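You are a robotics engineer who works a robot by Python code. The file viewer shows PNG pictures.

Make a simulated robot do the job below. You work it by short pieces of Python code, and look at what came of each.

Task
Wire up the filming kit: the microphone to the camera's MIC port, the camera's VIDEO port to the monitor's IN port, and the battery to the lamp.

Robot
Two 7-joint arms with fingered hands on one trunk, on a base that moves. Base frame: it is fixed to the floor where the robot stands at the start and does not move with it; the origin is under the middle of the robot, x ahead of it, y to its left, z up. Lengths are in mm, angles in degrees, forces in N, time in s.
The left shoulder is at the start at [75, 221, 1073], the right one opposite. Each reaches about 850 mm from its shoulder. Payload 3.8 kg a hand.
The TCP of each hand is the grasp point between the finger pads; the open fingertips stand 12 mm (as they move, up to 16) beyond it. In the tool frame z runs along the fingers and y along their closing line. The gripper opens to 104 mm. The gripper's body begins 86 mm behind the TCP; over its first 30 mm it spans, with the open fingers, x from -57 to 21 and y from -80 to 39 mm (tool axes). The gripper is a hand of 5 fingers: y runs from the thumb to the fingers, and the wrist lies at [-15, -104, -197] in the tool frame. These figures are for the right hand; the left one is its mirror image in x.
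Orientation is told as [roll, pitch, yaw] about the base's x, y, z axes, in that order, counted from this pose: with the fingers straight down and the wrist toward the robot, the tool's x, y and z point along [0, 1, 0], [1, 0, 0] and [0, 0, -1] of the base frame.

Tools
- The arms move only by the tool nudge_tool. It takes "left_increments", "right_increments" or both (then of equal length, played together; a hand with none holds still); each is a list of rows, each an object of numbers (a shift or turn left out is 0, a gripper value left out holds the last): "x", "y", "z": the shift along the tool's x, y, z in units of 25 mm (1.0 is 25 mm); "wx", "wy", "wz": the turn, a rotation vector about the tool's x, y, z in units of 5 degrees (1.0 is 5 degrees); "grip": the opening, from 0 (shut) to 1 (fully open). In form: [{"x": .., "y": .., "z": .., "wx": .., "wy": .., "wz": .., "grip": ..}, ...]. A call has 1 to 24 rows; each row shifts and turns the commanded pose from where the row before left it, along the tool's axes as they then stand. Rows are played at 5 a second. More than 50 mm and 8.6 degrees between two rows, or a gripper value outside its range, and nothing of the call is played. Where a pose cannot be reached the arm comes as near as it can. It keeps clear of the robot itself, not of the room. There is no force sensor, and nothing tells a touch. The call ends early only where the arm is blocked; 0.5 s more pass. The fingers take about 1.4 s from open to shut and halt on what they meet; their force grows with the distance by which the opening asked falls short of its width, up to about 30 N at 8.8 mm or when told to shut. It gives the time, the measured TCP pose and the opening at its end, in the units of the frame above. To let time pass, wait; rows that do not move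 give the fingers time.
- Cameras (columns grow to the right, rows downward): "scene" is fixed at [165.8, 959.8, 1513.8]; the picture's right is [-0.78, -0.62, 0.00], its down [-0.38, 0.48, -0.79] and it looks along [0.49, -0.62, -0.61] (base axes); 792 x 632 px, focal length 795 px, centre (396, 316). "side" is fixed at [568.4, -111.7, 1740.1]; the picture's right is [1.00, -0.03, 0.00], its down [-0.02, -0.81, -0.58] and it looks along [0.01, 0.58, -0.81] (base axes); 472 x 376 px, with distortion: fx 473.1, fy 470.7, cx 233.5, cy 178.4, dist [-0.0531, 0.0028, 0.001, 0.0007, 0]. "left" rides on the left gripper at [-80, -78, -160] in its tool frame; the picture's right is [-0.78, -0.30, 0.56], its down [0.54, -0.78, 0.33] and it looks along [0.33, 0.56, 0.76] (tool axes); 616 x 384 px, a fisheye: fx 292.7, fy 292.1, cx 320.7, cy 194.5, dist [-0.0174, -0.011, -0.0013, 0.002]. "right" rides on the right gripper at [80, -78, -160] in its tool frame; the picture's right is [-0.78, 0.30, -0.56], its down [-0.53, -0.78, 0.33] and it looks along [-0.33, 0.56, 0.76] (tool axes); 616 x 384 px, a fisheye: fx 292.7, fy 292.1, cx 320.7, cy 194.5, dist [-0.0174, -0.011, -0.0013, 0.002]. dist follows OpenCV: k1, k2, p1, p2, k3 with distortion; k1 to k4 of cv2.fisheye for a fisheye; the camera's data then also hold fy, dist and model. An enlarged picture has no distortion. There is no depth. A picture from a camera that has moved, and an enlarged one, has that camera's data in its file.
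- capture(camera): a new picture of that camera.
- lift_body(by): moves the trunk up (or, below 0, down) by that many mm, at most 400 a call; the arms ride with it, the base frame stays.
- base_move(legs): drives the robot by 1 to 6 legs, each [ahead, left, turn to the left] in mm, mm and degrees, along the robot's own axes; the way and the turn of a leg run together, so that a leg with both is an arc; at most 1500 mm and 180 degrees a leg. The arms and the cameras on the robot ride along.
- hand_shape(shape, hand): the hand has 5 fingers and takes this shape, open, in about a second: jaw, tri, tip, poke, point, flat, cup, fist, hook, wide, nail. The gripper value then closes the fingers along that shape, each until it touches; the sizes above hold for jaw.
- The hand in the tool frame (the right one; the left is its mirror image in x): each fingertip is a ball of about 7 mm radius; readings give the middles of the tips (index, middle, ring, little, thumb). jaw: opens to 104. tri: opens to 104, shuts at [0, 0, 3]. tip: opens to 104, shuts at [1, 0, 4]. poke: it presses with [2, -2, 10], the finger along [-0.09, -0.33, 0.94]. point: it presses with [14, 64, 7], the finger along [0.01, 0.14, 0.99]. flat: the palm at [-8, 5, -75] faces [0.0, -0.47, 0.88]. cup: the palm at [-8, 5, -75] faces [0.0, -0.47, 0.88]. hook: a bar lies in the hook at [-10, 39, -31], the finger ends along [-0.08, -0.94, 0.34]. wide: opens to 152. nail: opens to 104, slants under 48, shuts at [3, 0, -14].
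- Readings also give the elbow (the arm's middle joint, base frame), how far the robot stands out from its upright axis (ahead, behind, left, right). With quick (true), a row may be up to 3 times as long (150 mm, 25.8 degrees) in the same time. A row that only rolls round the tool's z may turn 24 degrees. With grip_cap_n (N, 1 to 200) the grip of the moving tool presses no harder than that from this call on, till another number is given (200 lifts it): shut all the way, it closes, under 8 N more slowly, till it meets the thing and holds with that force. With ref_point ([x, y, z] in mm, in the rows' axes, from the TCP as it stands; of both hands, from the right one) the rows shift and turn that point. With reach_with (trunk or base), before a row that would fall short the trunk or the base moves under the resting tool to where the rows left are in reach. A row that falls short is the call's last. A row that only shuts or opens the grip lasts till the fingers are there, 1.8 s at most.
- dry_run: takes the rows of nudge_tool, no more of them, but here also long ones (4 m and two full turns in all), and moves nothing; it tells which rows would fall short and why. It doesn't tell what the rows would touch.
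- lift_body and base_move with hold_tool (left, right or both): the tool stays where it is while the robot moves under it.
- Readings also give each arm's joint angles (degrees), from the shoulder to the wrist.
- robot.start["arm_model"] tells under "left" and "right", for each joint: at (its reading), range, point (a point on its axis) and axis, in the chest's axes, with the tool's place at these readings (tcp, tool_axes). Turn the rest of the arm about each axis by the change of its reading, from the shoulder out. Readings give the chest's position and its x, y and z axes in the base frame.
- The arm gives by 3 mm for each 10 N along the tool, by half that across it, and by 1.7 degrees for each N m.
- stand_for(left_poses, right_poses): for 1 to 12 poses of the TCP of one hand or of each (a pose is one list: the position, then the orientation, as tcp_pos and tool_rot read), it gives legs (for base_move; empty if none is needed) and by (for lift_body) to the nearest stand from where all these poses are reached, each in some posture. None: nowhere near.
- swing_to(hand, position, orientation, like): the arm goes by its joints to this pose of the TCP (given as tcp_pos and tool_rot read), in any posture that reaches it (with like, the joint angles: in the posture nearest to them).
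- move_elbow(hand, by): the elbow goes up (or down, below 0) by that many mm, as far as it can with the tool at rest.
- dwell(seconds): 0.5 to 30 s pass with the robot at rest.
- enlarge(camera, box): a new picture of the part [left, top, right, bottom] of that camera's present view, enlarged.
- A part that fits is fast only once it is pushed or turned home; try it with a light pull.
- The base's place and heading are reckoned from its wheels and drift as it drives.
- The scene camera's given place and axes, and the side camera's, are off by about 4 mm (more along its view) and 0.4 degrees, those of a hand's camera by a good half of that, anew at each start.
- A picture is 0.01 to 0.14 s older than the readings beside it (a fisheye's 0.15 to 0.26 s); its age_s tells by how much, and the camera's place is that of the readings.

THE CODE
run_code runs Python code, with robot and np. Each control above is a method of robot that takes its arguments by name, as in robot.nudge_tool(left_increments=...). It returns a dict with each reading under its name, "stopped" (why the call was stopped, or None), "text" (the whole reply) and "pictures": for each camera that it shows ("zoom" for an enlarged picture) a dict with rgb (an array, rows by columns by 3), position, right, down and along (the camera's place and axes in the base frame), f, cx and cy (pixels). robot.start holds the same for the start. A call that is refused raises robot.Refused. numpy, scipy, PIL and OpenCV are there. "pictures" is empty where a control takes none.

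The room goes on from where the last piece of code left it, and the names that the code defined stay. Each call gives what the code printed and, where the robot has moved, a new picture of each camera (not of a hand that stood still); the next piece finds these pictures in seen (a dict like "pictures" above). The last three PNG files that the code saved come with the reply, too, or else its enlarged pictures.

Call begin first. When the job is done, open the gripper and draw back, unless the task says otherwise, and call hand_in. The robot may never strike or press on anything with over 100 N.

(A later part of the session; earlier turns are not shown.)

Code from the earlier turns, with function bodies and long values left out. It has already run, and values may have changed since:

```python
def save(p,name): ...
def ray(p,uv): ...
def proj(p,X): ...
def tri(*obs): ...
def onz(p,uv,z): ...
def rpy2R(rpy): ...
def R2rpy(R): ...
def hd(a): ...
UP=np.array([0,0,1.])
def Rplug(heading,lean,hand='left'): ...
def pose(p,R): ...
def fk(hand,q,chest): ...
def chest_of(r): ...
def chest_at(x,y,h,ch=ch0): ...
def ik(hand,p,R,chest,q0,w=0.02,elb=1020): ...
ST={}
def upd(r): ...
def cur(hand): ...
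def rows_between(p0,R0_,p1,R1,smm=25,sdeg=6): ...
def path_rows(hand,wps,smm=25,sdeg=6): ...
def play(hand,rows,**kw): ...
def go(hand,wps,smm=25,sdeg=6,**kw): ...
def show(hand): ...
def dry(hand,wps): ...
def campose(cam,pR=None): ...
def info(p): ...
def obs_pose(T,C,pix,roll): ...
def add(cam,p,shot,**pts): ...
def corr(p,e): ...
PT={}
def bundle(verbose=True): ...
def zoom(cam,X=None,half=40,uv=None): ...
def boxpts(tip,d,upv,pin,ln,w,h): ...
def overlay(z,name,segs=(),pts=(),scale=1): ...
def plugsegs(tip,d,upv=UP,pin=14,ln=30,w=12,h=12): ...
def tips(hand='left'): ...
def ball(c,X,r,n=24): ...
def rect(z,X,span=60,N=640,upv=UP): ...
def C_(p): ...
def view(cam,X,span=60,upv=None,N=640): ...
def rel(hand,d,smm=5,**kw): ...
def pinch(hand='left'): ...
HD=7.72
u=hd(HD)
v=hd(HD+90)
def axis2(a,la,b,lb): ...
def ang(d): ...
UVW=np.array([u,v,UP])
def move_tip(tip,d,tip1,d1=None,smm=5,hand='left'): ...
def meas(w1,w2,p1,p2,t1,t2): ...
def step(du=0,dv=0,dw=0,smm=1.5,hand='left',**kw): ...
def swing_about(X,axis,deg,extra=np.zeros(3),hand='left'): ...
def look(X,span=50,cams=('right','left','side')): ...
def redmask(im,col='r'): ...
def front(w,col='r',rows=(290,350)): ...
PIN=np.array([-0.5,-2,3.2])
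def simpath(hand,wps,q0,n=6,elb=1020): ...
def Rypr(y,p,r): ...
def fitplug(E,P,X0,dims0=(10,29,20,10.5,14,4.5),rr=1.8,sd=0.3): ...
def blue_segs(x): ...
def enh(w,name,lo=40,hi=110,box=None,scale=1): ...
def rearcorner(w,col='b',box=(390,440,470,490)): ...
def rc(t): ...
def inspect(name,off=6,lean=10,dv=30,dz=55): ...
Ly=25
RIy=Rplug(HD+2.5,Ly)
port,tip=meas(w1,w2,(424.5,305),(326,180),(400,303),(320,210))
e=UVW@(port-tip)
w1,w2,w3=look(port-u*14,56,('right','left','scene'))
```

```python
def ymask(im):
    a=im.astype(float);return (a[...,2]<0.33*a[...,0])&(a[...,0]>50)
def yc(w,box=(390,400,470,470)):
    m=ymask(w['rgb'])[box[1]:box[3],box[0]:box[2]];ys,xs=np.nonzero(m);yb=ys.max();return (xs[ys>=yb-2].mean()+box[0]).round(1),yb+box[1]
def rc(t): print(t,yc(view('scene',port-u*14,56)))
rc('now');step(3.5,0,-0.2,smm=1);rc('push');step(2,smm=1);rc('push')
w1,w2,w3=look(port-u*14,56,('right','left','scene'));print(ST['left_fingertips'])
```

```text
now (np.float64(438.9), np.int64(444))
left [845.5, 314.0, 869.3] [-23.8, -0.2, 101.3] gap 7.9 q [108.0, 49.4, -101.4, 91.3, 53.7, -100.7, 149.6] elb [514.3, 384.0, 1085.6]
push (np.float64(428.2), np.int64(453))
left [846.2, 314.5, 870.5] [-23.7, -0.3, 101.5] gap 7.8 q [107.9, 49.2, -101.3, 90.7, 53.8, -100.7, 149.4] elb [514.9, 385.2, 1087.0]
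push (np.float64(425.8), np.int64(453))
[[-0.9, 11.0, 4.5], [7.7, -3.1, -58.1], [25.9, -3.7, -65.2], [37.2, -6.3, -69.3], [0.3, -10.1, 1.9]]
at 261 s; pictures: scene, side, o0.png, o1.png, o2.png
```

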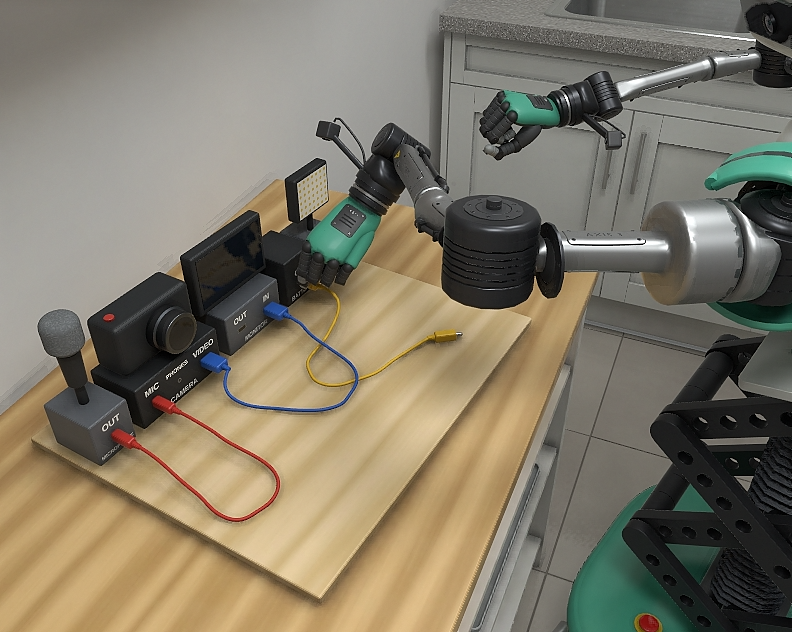

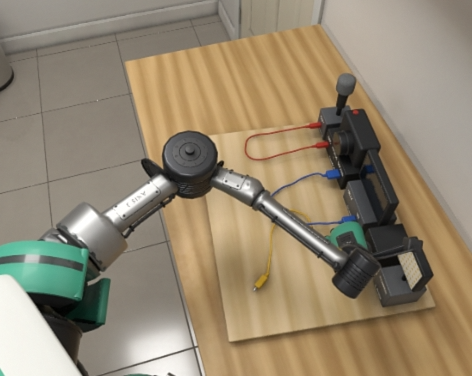

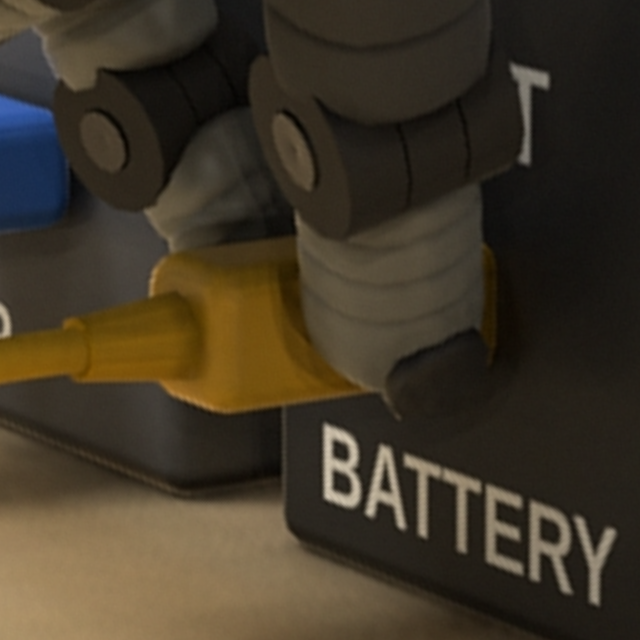

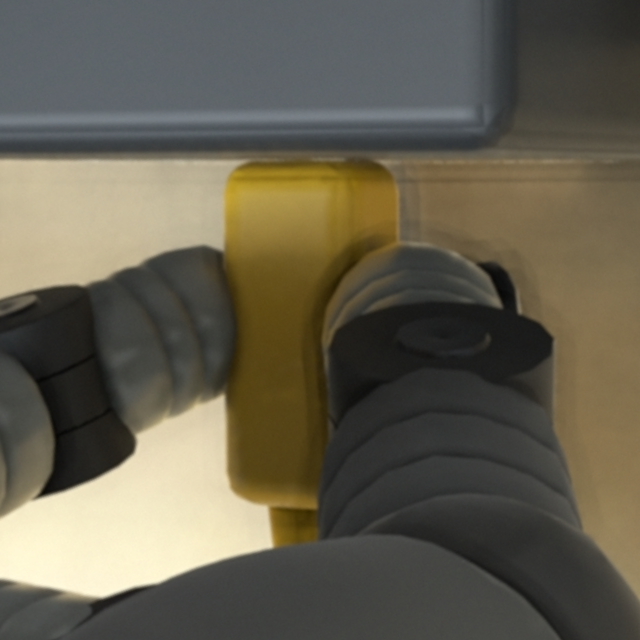

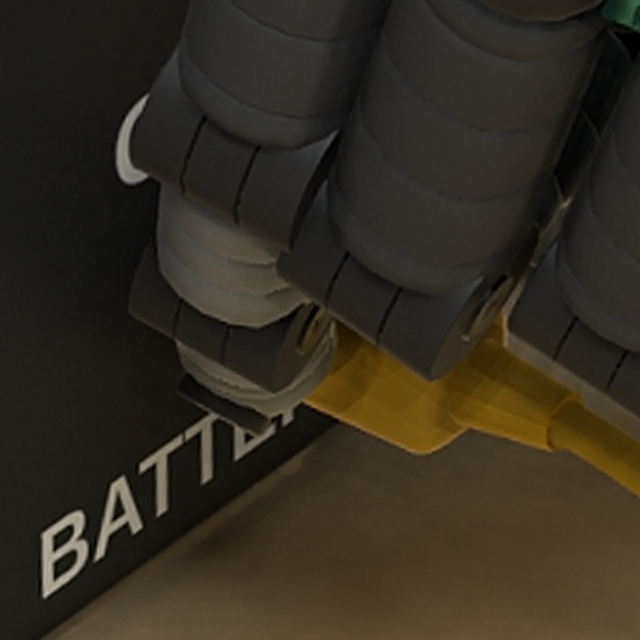

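```python
step(-7,0,0.5,smm=2);rc('unloaded')
step(-2.5,0,0.2,smm=1);rc('pull')
step(8.5,0,-0.6,smm=1.5);rc('push')
step(-4,0,0.3,smm=2)
upd(robot.nudge_tool(left_increments=[{'grip':0.24},{}]));show('left')
step(-10,0,24,smm=6);rc('released')
overlay(view('left',port-u*12,50,upv=u),'o0.png')
p,R=cur('left')
go('left',[(p-u*50+UP*45,Rplug(-25,Ly)),([700,290,985],Rplug(-100,Ly))],smm=15,sdeg=5)
gy=np.array([640,270,840.])
wys=view('scene',gy,100,N=800);overlay(wys,'o1.png')
wyl=view('left',gy,100,N=800,upv=hd(-135));overlay(wyl,'o2.png')
```

```text
left [846.2, 314.1, 870.7] [-24.3, -0.1, 101.3] gap 6.7 q [107.9, 49.8, -101.0, 91.9, 53.4, -100.8, 150.0] elb [510.6, 385.2, 1085.5]
unloaded (np.float64(422.6), np.int64(452))
left [846.5, 314.2, 868.9] [-24.3, -0.1, 101.2] gap 6.6 q [107.9, 50.2, -101.0, 92.6, 53.3, -100.9, 150.2] elb [507.6, 391.2, 1083.9]
pull (np.float64(424.9), np.int64(461))
left [848.0, 314.3, 869.5] [-23.8, -0.2, 101.4] gap 6.6 q [107.6, 49.2, -100.7, 90.7, 53.5, -100.8, 149.3] elb [514.4, 383.1, 1086.0]
push (np.float64(419.5), np.int64(454))
left [847.9, 312.2, 869.5] [-24.0, -0.2, 101.3] gap 6.6 q [107.6, 49.7, -100.7, 91.6, 53.3, -101.0, 149.7] elb [509.8, 385.9, 1083.7]
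left [848.1, 313.2, 867.8] [-24.1, -0.1, 101.2] gap 27.9 q [107.5, 49.5, -100.7, 91.4, 53.2, -100.7, 149.7] elb [516.0, 385.3, 1086.6]
left [838.5, 311.6, 892.6] [-24.1, -0.1, 101.1] gap 28.0 q [109.4, 51.4, -99.1, 94.7, 54.0, -103.8, 149.0] elb [504.2, 394.0, 1092.3]
released (np.float64(422.0), np.int64(454))
left [698.2, 291.2, 985.5] [-24.9, -0.2, -9.9] gap 28.0 q [116.5, 95.9, -87.5, 113.7, 110.8, -63.6, 15.2] elb [301.1, 478.5, 1073.4]
at 274 s; pictures: scene, left, side, o0.png, o1.png, o2.png
```

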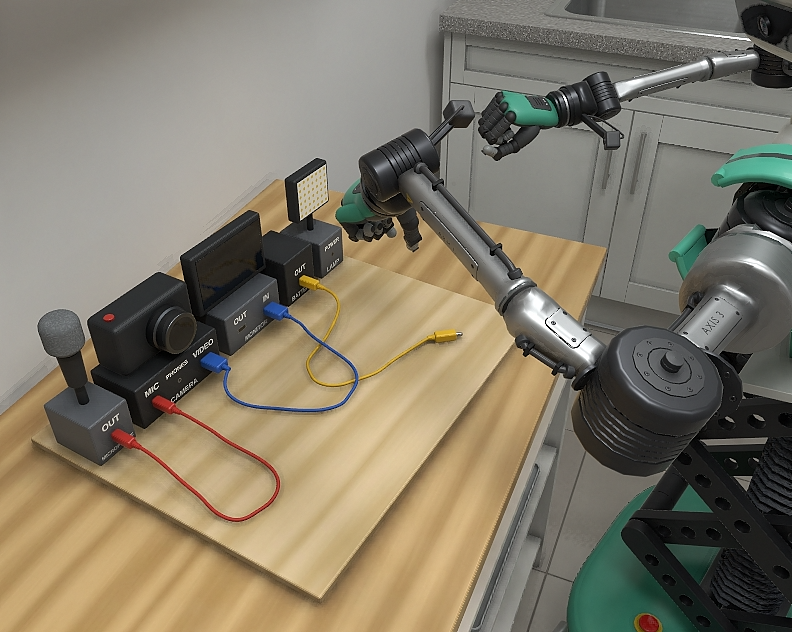

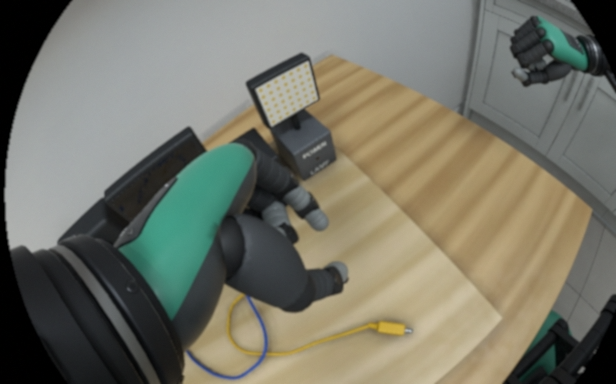

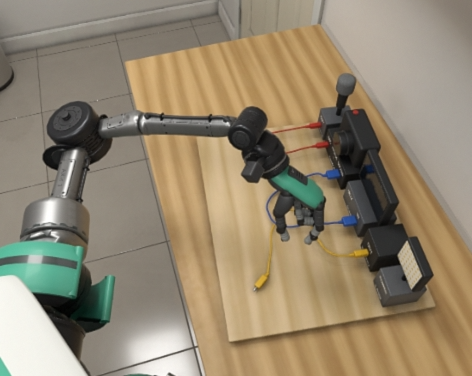

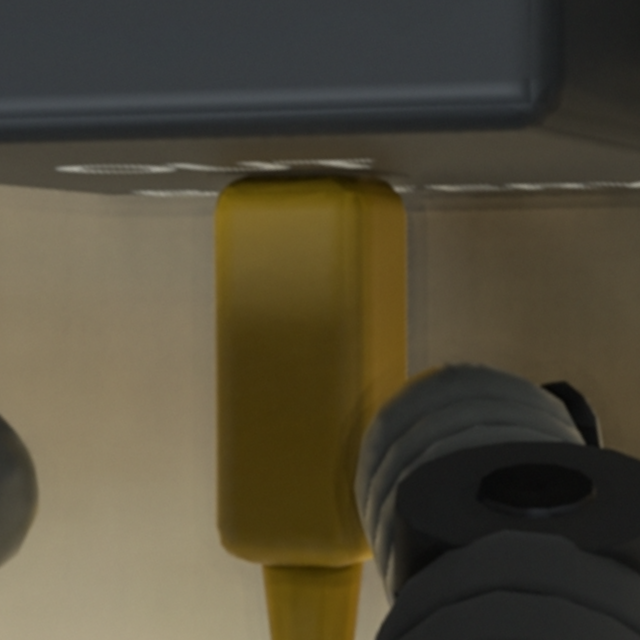

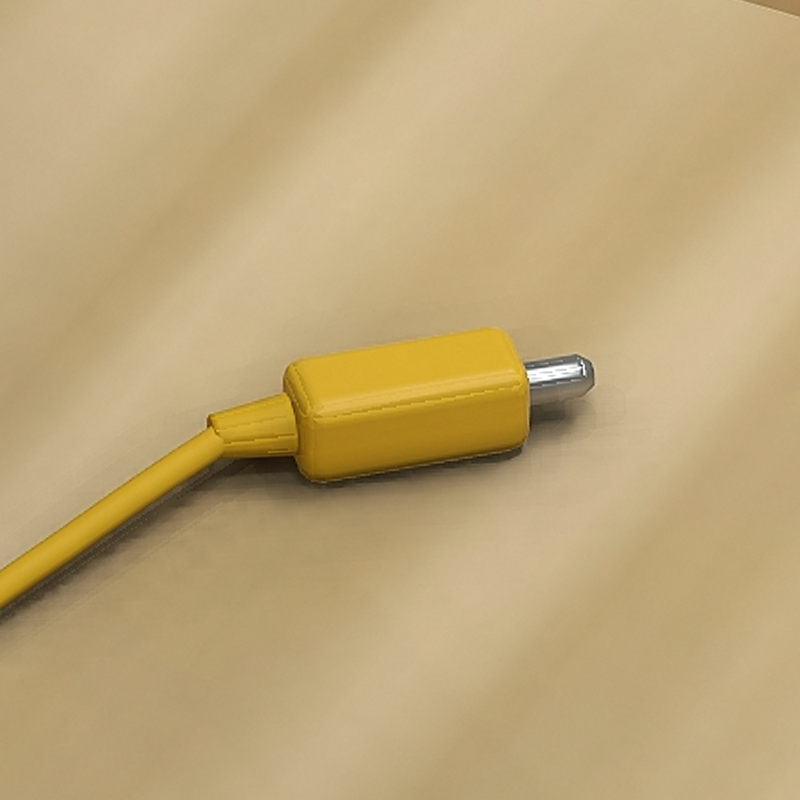

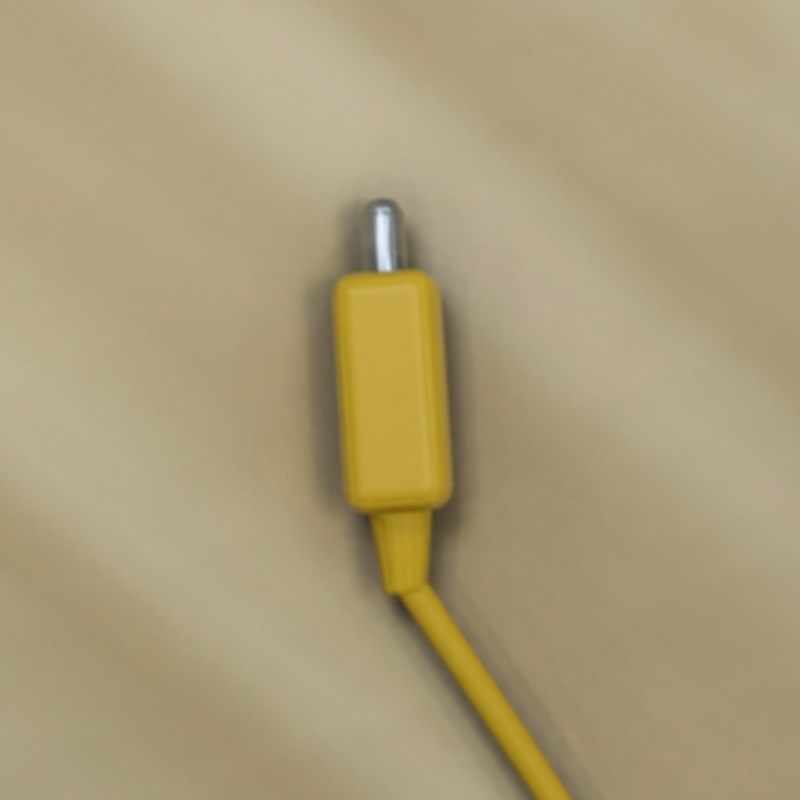

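```python
ty=onz(wyl,(383,198),840.5);ry=onz(wyl,(405,592),840.5);d=ty-ry;hy=ang(d/np.linalg.norm(d))[0];print(ty,hy,np.linalg.norm(d),onz(wys,(595,373),840.5))
Ry=Rplug(hy,Ly);gy2=ty-hd(hy)*(9.5+18.5);gy2[2]=843;py=gy2-Ry@PIN+Ry[:,1]*2
wps=[(py+[0,0,90],Ry),(py+[0,0,12],Ry)]
go('left',wps[:1],smm=15,sdeg=5);go('left',wps[1:],smm=10)
w1=view('right',gy2,80);w2=view('left',gy2,80)
for i,w in enumerate((w1,w2)):
    overlay(w,f'o{i}.png',ball(w,tips()[0],7)+ball(w,tips()[4],7)+plugsegs(ty,hd(hy),pin=9.5,w=13,h=13),[gy2])
```

```text
[623.61 250.66 840.5 ] -131.78 49.27944319461509 [622.49 252.27 840.5 ]
left [648.8, 268.3, 934.3] [-25.1, 0.1, -41.8] gap 28.0 q [111.3, 93.6, -91.6, 110.0, 128.1, -71.3, -20.9] elb [312.7, 475.7, 1070.5]
left [645.5, 270.1, 859.5] [-25.1, 0.1, -41.8] gap 28.0 q [103.7, 94.1, -96.8, 110.2, 127.5, -61.9, -29.3] elb [312.5, 477.1, 1066.8]
at 278 s; pictures: scene, left, side, o0.png, o1.png
```

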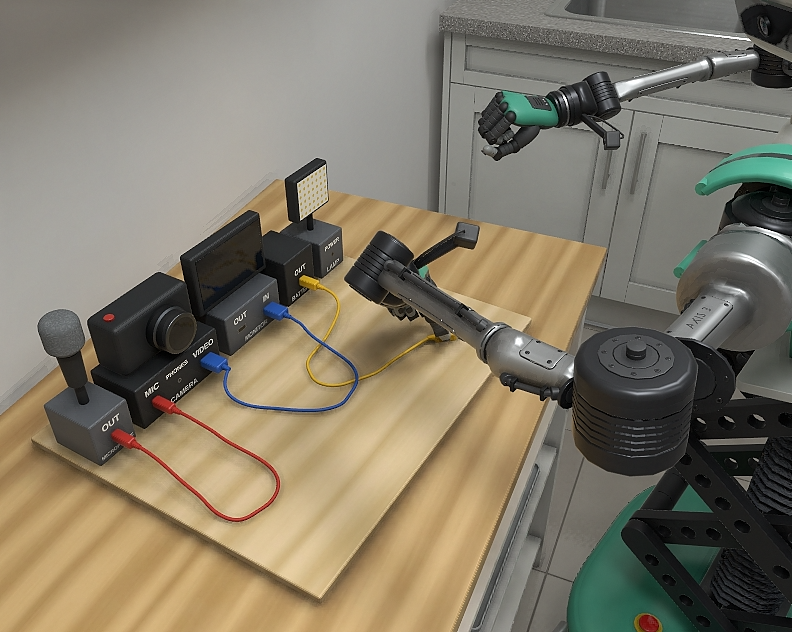

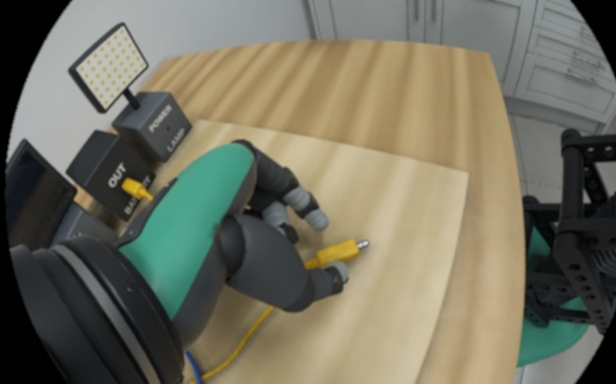

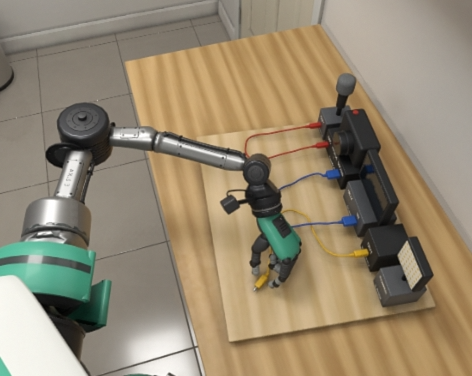

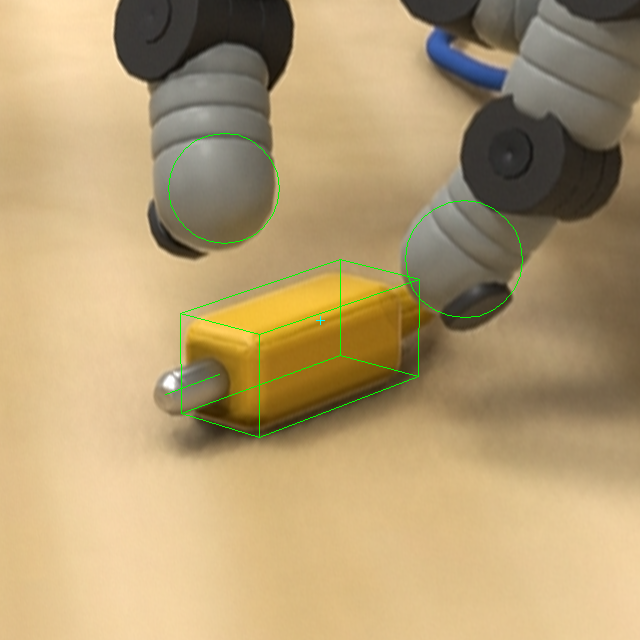

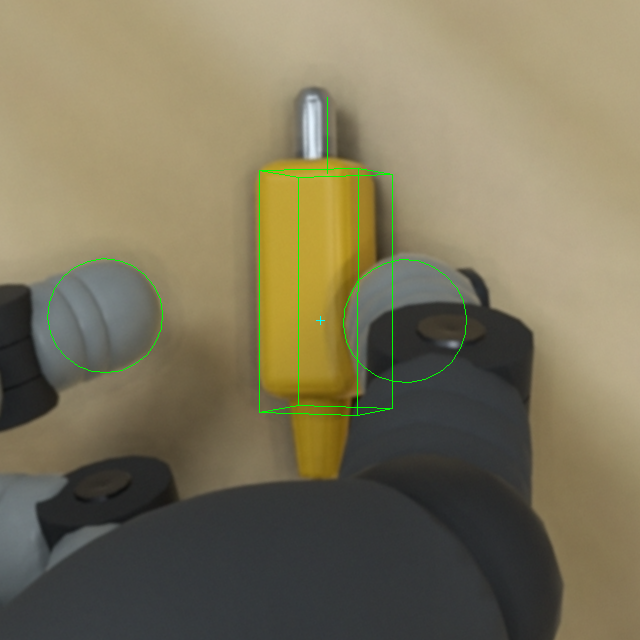

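```python
p,R=cur('left');pb=np.array([p[0],p[1],py[2]])+hd(hy)*1.5
go('left',[(pb+[0,0,5],Ry)],smm=3);rel('left',[0,0,-5.0],smm=2)
overlay(view('right',gy2,70),'o0.png')
upd(robot.nudge_tool(left_increments=[{'grip':0.0},{},{}],grip_cap_n=12));show('left')
upd(robot.nudge_tool(left_increments=[{'grip':0.0},{},{}],grip_cap_n=22));show('left');print(ST['left_fingertips'])
rel('left',[0,0,22],smm=5)
w1=view('right',pinch(),70);w2=view('left',pinch(),70);overlay(w1,'o1.png');overlay(w2,'o2.png')
```

```text
left [642.7, 268.7, 850.1] [-25.1, 0.1, -41.7] gap 28.0 q [102.8, 94.1, -97.4, 110.5, 127.4, -60.6, -30.1] elb [313.1, 475.8, 1070.5]
left [645.2, 269.0, 846.3] [-25.1, 0.1, -41.7] gap 28.1 q [102.4, 93.7, -97.7, 110.2, 127.4, -60.1, -30.4] elb [313.1, 474.7, 1062.6]
left [645.1, 269.3, 846.8] [-25.1, 0.2, -41.7] gap 5.4 q [102.4, 93.7, -97.6, 110.1, 127.4, -60.2, -30.3] elb [313.1, 474.7, 1062.6]
left [645.2, 268.8, 846.0] [-25.1, 0.1, -41.7] gap 6.6 q [102.4, 93.7, -97.7, 110.2, 127.4, -60.0, -30.5] elb [313.1, 474.7, 1062.6]
[[-1.2, 9.5, 3.8], [9.1, -3.5, -57.0], [24.9, -6.6, -64.2], [35.3, -7.0, -68.8], [-1.1, -11.1, 3.1]]
left [642.9, 267.1, 867.1] [-25.1, 0.1, -41.7] gap 5.6 q [103.4, 94.6, -95.3, 111.1, 127.3, -62.5, -28.1] elb [308.4, 475.4, 1066.9]
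at 283 s; pictures: scene, left, side, o0.png, o1.png, o2.png
```

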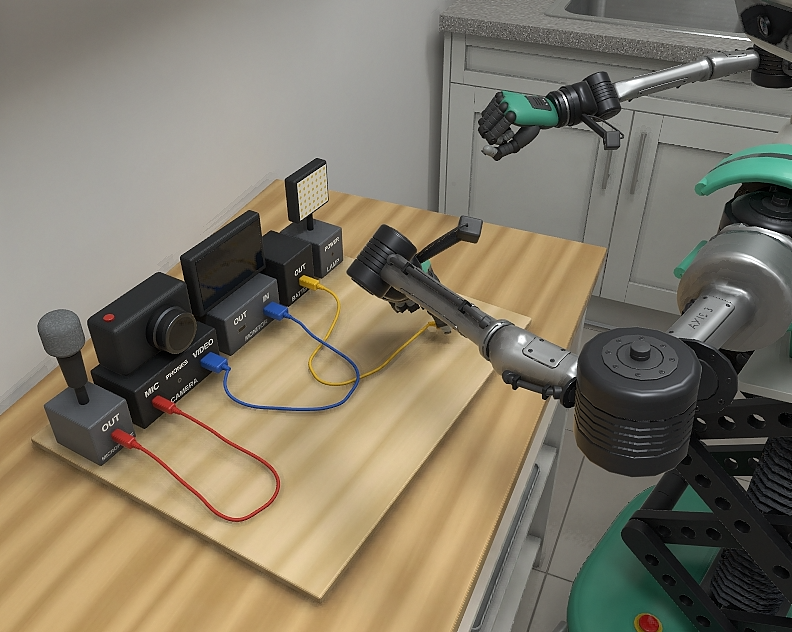

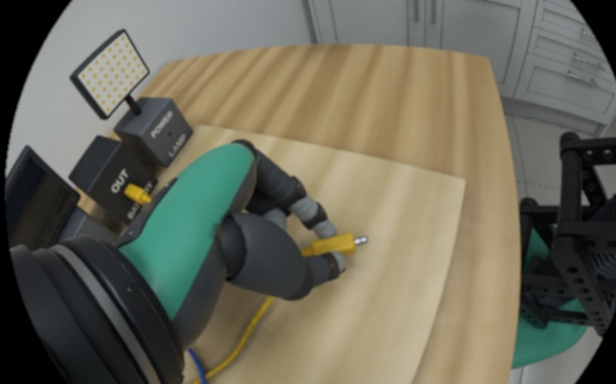

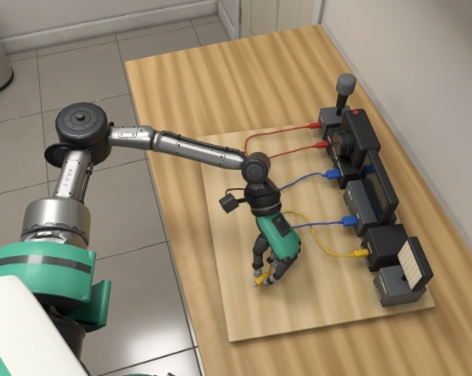

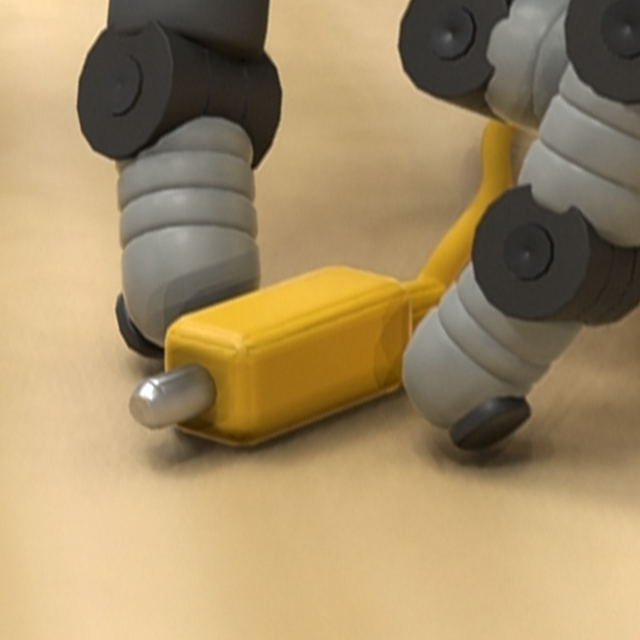

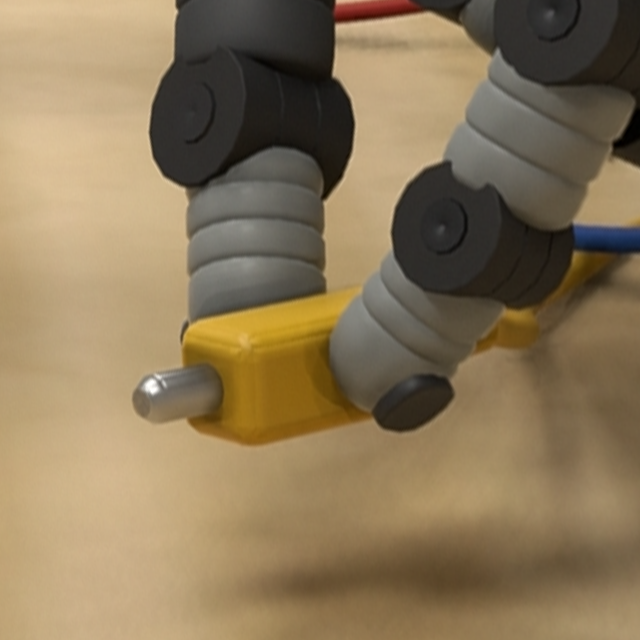

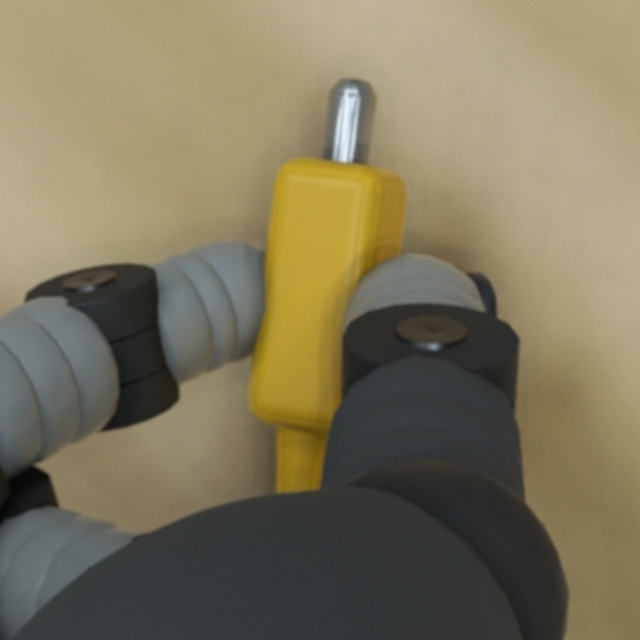

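```python
go('left',[([680,215,880],Rplug(-110,Ly))],smm=10,sdeg=4)
go('left',[([750,200,882],Rplug(-60,Ly))],smm=10,sdeg=4)
go('left',[([795,215,880],Rplug(-20,Ly))],smm=8,sdeg=4)
OFF=port-PT['bat'];OFF[2]=0
tgt=PT['lamp']+OFF-u*(22+27)+UP*1.5-v*2
go('left',[(tgt-RIy@PIN,RIy)],smm=8,sdeg=3)
w1,w2=look(PT['lamp']-u*32,90,('right','left'));print(ST['left_fingertips'])
```

```text
left [682.1, 216.2, 880.4] [-25.0, 0.0, -19.9] gap 7.7 q [101.9, 93.4, -91.7, 122.2, 107.4, -47.1, 9.5] elb [314.7, 473.9, 1071.7]
left [748.8, 200.1, 882.1] [-25.3, 0.0, 29.8] gap 7.7 q [98.6, 80.9, -89.4, 130.8, 49.7, -61.9, 98.8] elb [380.4, 467.2, 1069.6]
left [795.6, 215.5, 880.4] [-25.2, -0.4, 70.1] gap 7.7 q [97.7, 59.0, -88.3, 118.5, 43.0, -96.4, 136.1] elb [475.9, 417.9, 1059.4]
left [820.6, 231.9, 868.1] [-24.8, 0.1, 100.5] gap 5.9 q [96.5, 43.8, -86.9, 98.4, 47.7, -113.2, 155.8] elb [535.1, 360.5, 1049.4]
[[-1.7, 8.4, 4.1], [8.9, -1.7, -59.5], [25.4, -4.5, -66.0], [36.6, -5.1, -69.4], [-2.7, -13.0, 4.3]]
at 294 s; pictures: scene, left, side, o0.png, o1.png
```

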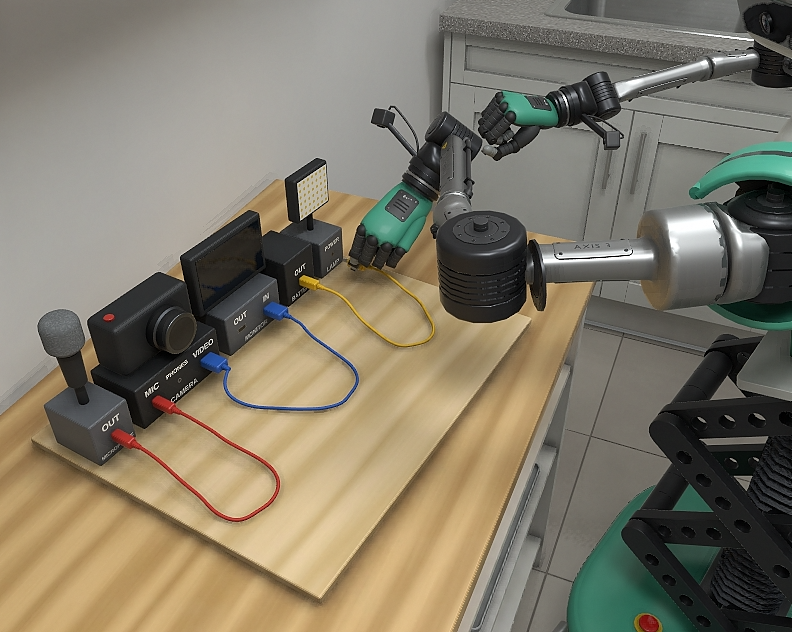

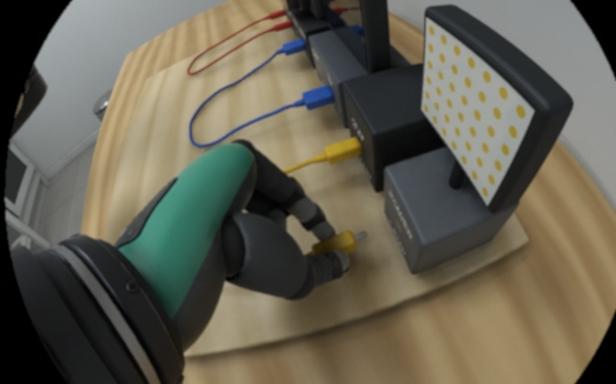

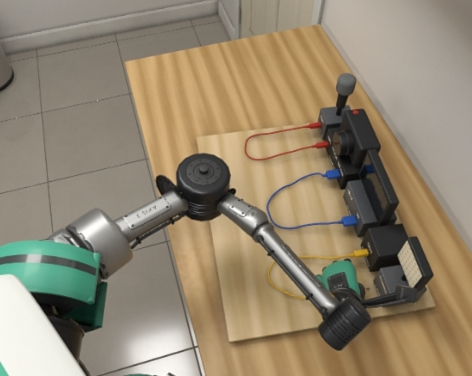

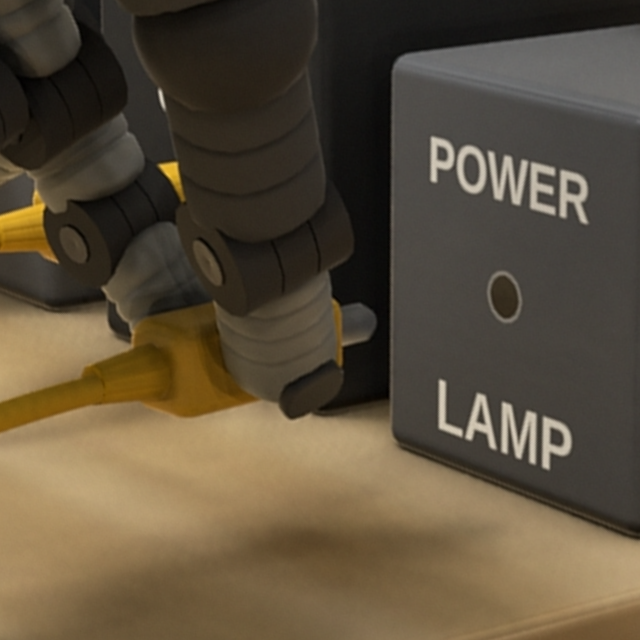

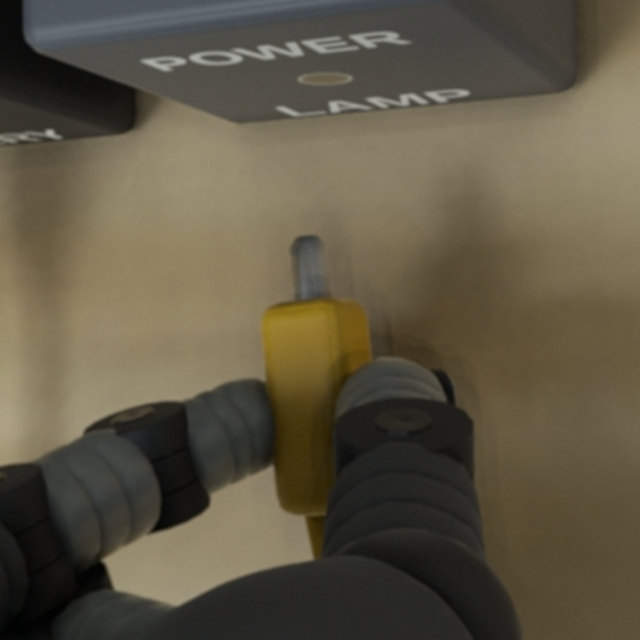

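```python
port,tip=meas(w1,w2,(504.5,297),(325,78.5),(372,321),(307,236))
d=axis2(w1,[(372,321),(92,385)],w2,[(307,236),(324,450)]);print(ang(d))
upd(robot.move_elbow(hand='left',by=35));show('left')
d=hd(HD+3.0)*np.sqrt(1-d[2]**2)+UP*d[2]
move_tip(tip,d,port-u*5,u,smm=4)
w1,w2=look(port-u*20,70,('right','left'));print(ST['left_fingertips'])
```

```text
port [873.74 240.24 862.32] 0.41 tip [851.28 240.31 861.43] 0.26 port-tip uvw [22.25 -3.09  0.89]
(np.float64(12.53), np.float64(0.32))
left [821.0, 232.2, 868.0] [-24.9, 0.1, 100.4] gap 6.3 q [106.9, 43.2, -100.4, 98.1, 55.9, -107.4, 160.4] elb [532.3, 358.2, 1088.9]
left [838.5, 233.9, 869.6] [-24.5, -0.1, 97.3] gap 6.3 q [106.9, 42.4, -100.3, 95.3, 54.7, -104.7, 155.8] elb [537.9, 353.9, 1085.0]
[[-1.7, 8.4, 4.1], [8.9, -1.7, -59.5], [25.4, -4.5, -66.0], [36.6, -5.1, -69.4], [-2.7, -13.0, 4.3]]
at 296 s; pictures: scene, left, side, o0.png, o1.png
```

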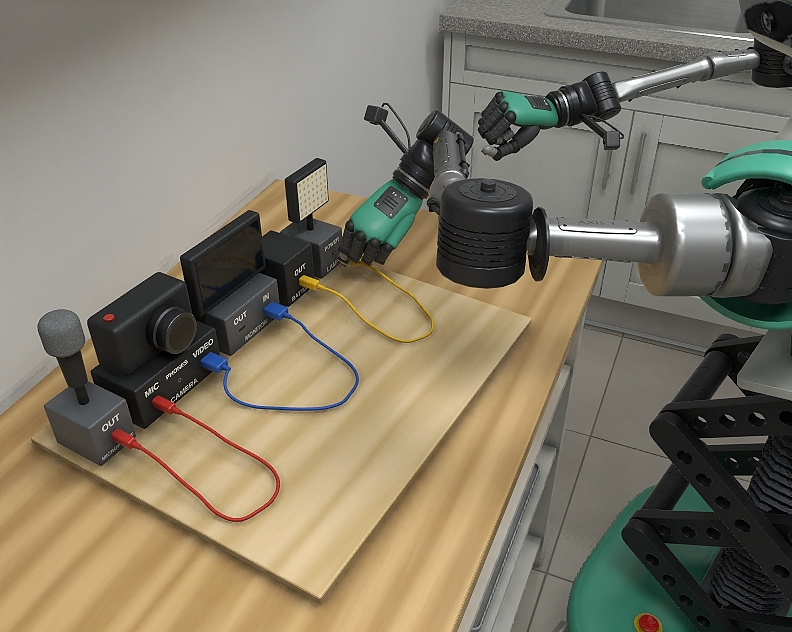

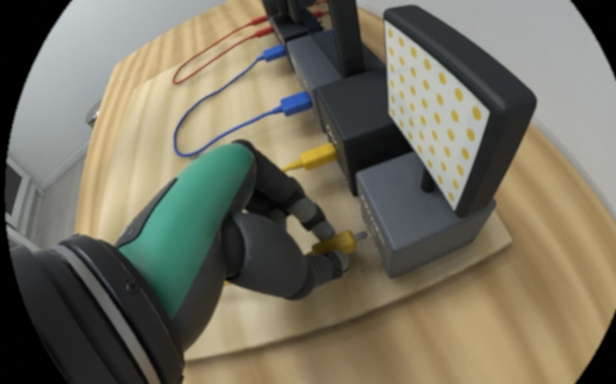

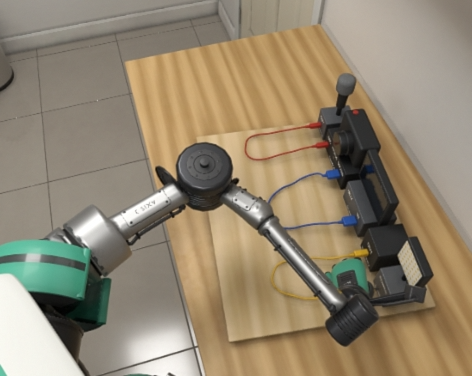

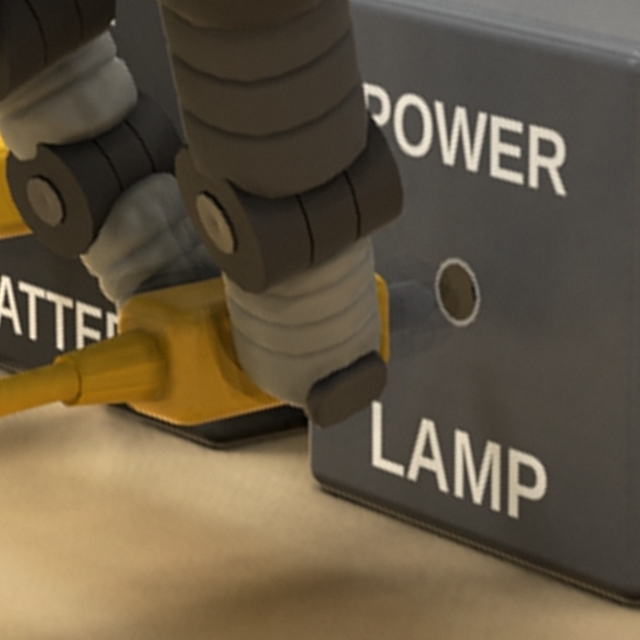

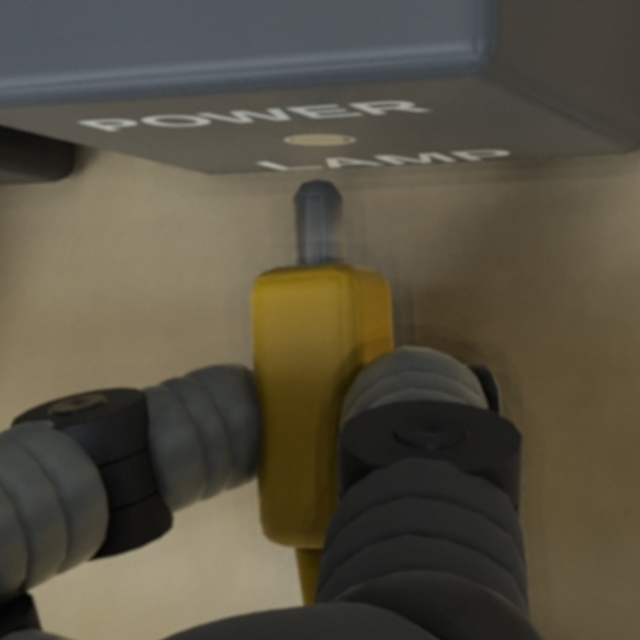

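```python
port,tip=meas(w1,w2,(458,292.5),(320,140),(429,302),(317.5,182))
print(ang(axis2(w1,[(429,302),(65,379)],w2,[(317.5,182),(327,500)])))
e=UVW@(port-tip)
step(e[0]-1.5,e[1],e[2],smm=2)
w1,w2=look(port-u*9,44,('right','left'));enh(w1,'o2.png',50,115,(260,200,520,420),3);print(ST['left_fingertips'])
```

```text
port [873.44 240.26 862.35] 0.1 tip [869.09 239.93 861.94] 0.19 port-tip uvw [ 4.35 -0.26  0.41]
(np.float64(9.48), np.float64(0.22))
left [841.5, 234.9, 870.4] [-24.5, -0.1, 97.3] gap 6.3 q [106.9, 42.2, -100.2, 94.6, 54.6, -104.4, 155.4] elb [535.7, 354.5, 1088.9]
[[-1.7, 8.4, 4.1], [8.9, -1.7, -59.5], [25.4, -4.5, -66.0], [36.6, -5.1, -69.4], [-2.7, -13.0, 4.3]]
at 297 s; pictures: scene, left, side, o0.png, o1.png, o2.png
```

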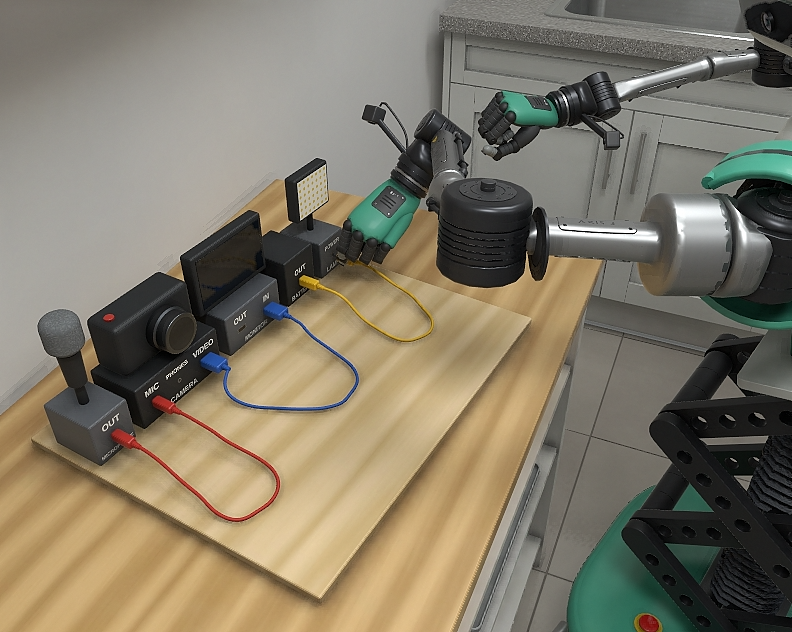

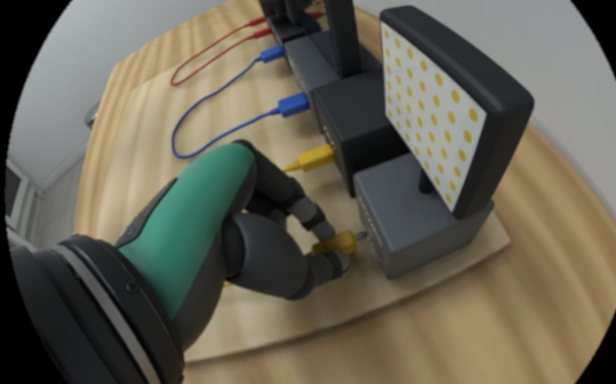

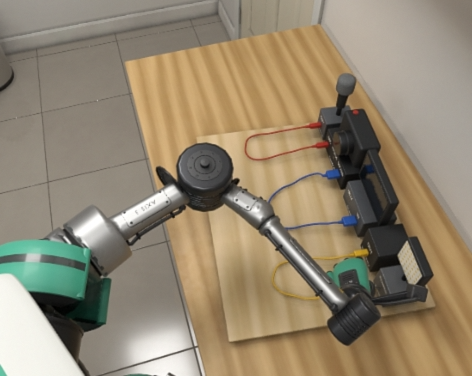

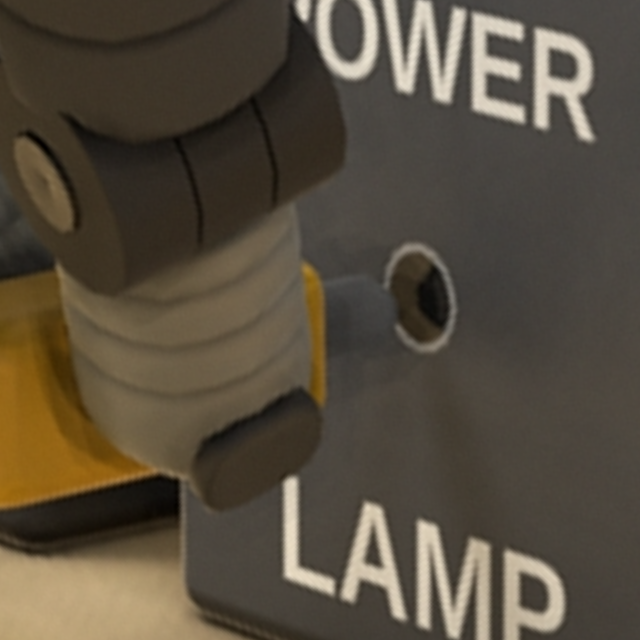

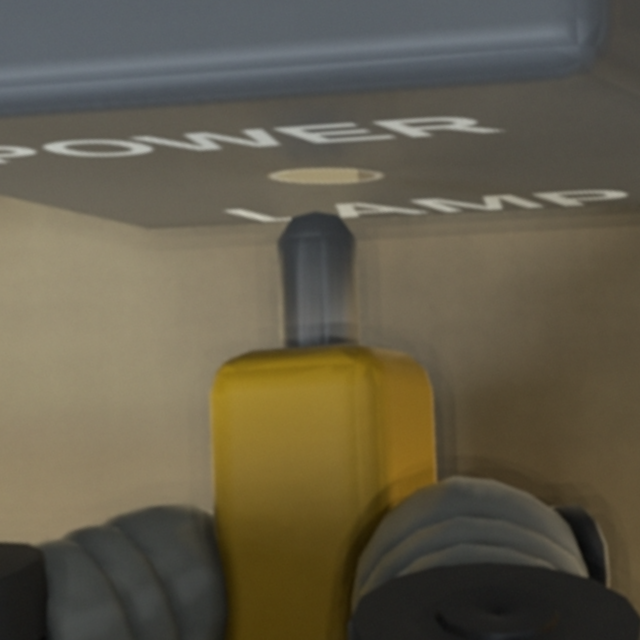

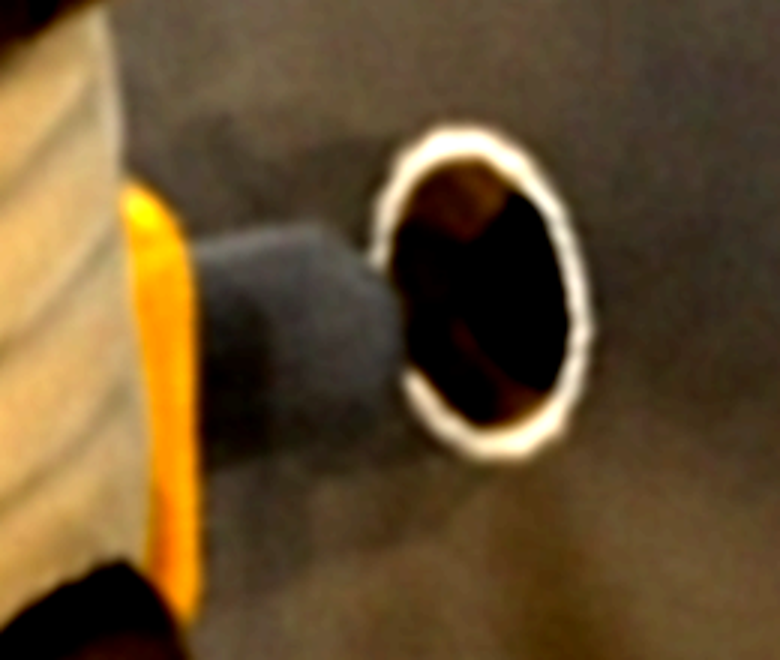

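```python
port,tip=meas(w1,w2,(420.5,297.5),(326,176),(383,309),(316,214))
e=UVW@(port-tip)
step(1.5,e[1],e[2],smm=2);step(6,0,-0.3)
w1,w2=look(port-u*14,56,('right','left'));print(ST['left_fingertips'])
```

```text
port [874.01 240.28 862.35] 0.53 tip [871.37 240.96 861.71] 0.53 port-tip uvw [ 2.52 -1.03  0.64]
left [843.0, 233.5, 870.4] [-24.5, -0.1, 97.3] gap 6.8 q [106.9, 41.9, -100.1, 94.1, 54.6, -104.3, 155.1] elb [536.5, 353.1, 1085.8]
left [848.5, 234.0, 871.1] [-24.4, -0.1, 97.5] gap 6.2 q [106.7, 41.1, -100.0, 92.5, 54.5, -104.0, 154.5] elb [539.5, 352.8, 1086.2]
[[-0.9, 8.2, 2.8], [8.9, -1.7, -59.5], [25.4, -4.5, -66.0], [36.6, -5.1, -69.4], [-0.5, -10.2, 3.0]]
at 299 s; pictures: scene, left, side, o0.png, o1.png
```

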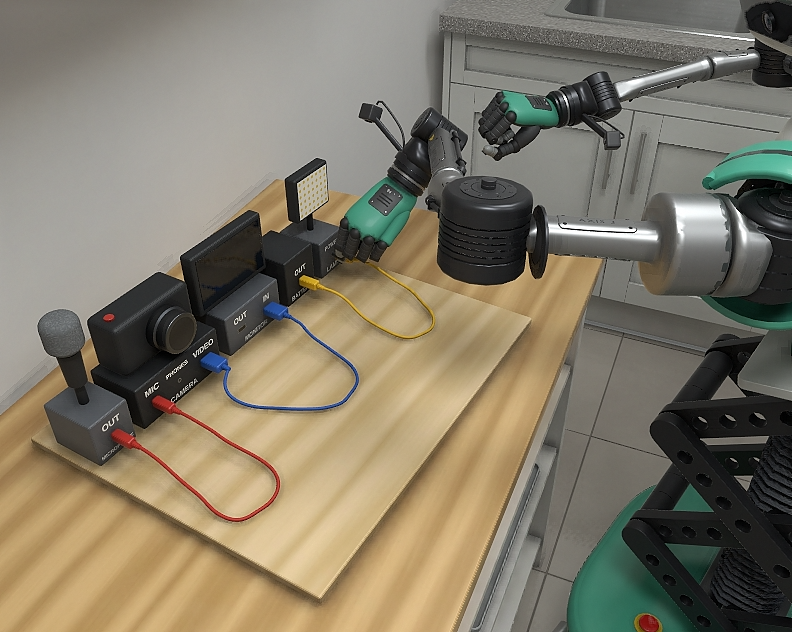

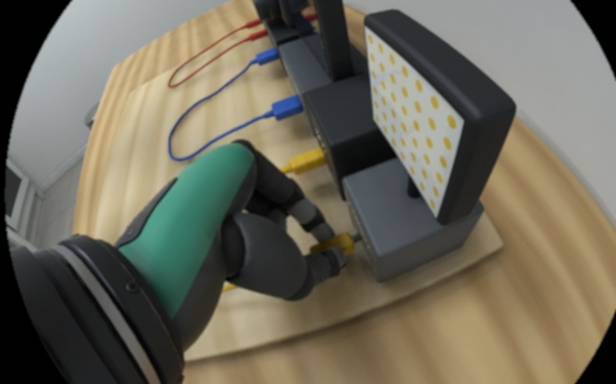

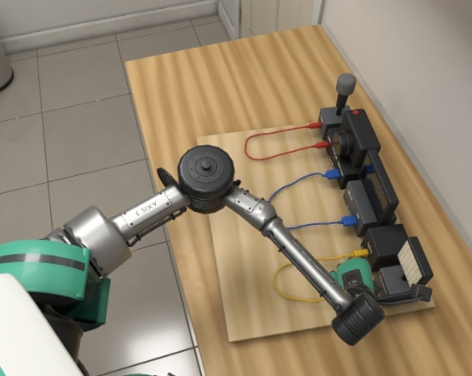

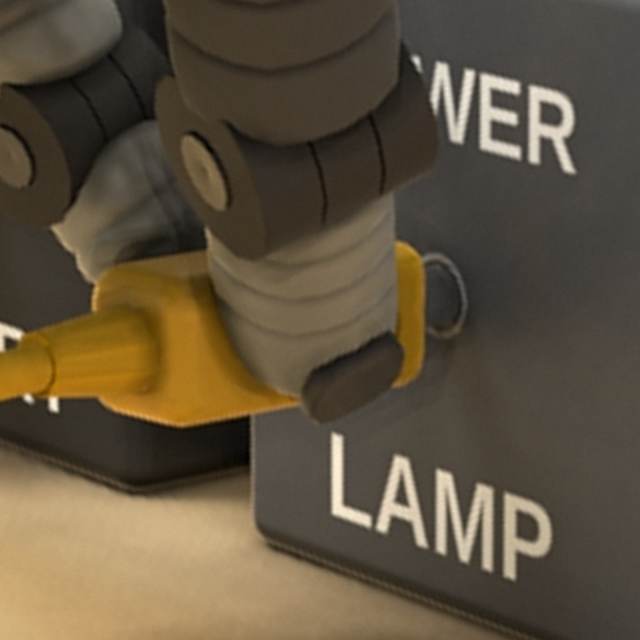

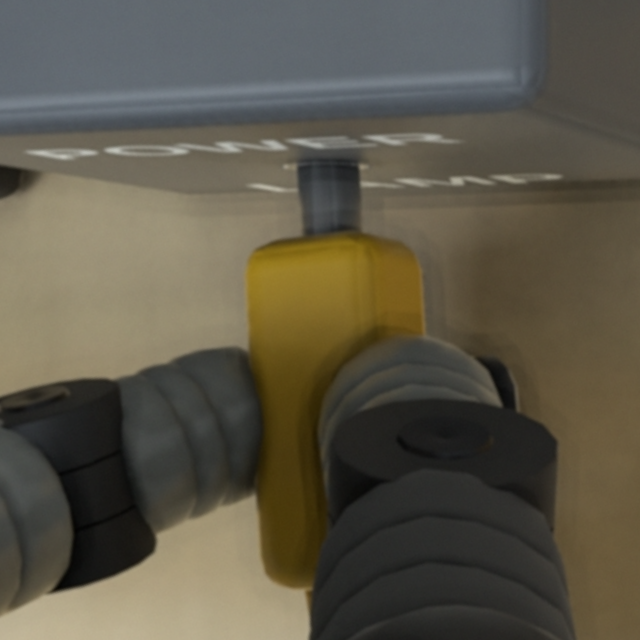

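```python
step(0.5,0.8,-1.0);step(5.5,0,-0.3,smm=1)
w1,w2,w3=look(port-u*14,56,('right','left','scene'));print(ST['left_fingertips'])
```

```text
left [848.8, 234.1, 869.6] [-24.4, 0.0, 97.3] gap 5.6 q [106.7, 41.1, -100.0, 92.4, 54.4, -103.8, 154.3] elb [539.7, 352.0, 1086.1]
left [851.9, 236.7, 870.4] [-24.4, -0.1, 97.3] gap 5.6 q [106.5, 40.8, -99.9, 91.3, 54.3, -103.5, 153.7] elb [543.0, 349.1, 1084.3]
[[-0.9, 8.2, 2.8], [8.9, -1.7, -59.5], [25.4, -4.5, -66.0], [36.6, -5.1, -69.4], [0.6, -9.9, 1.7]]
at 301 s; pictures: scene, left, side, o0.png, o1.png, o2.png
```

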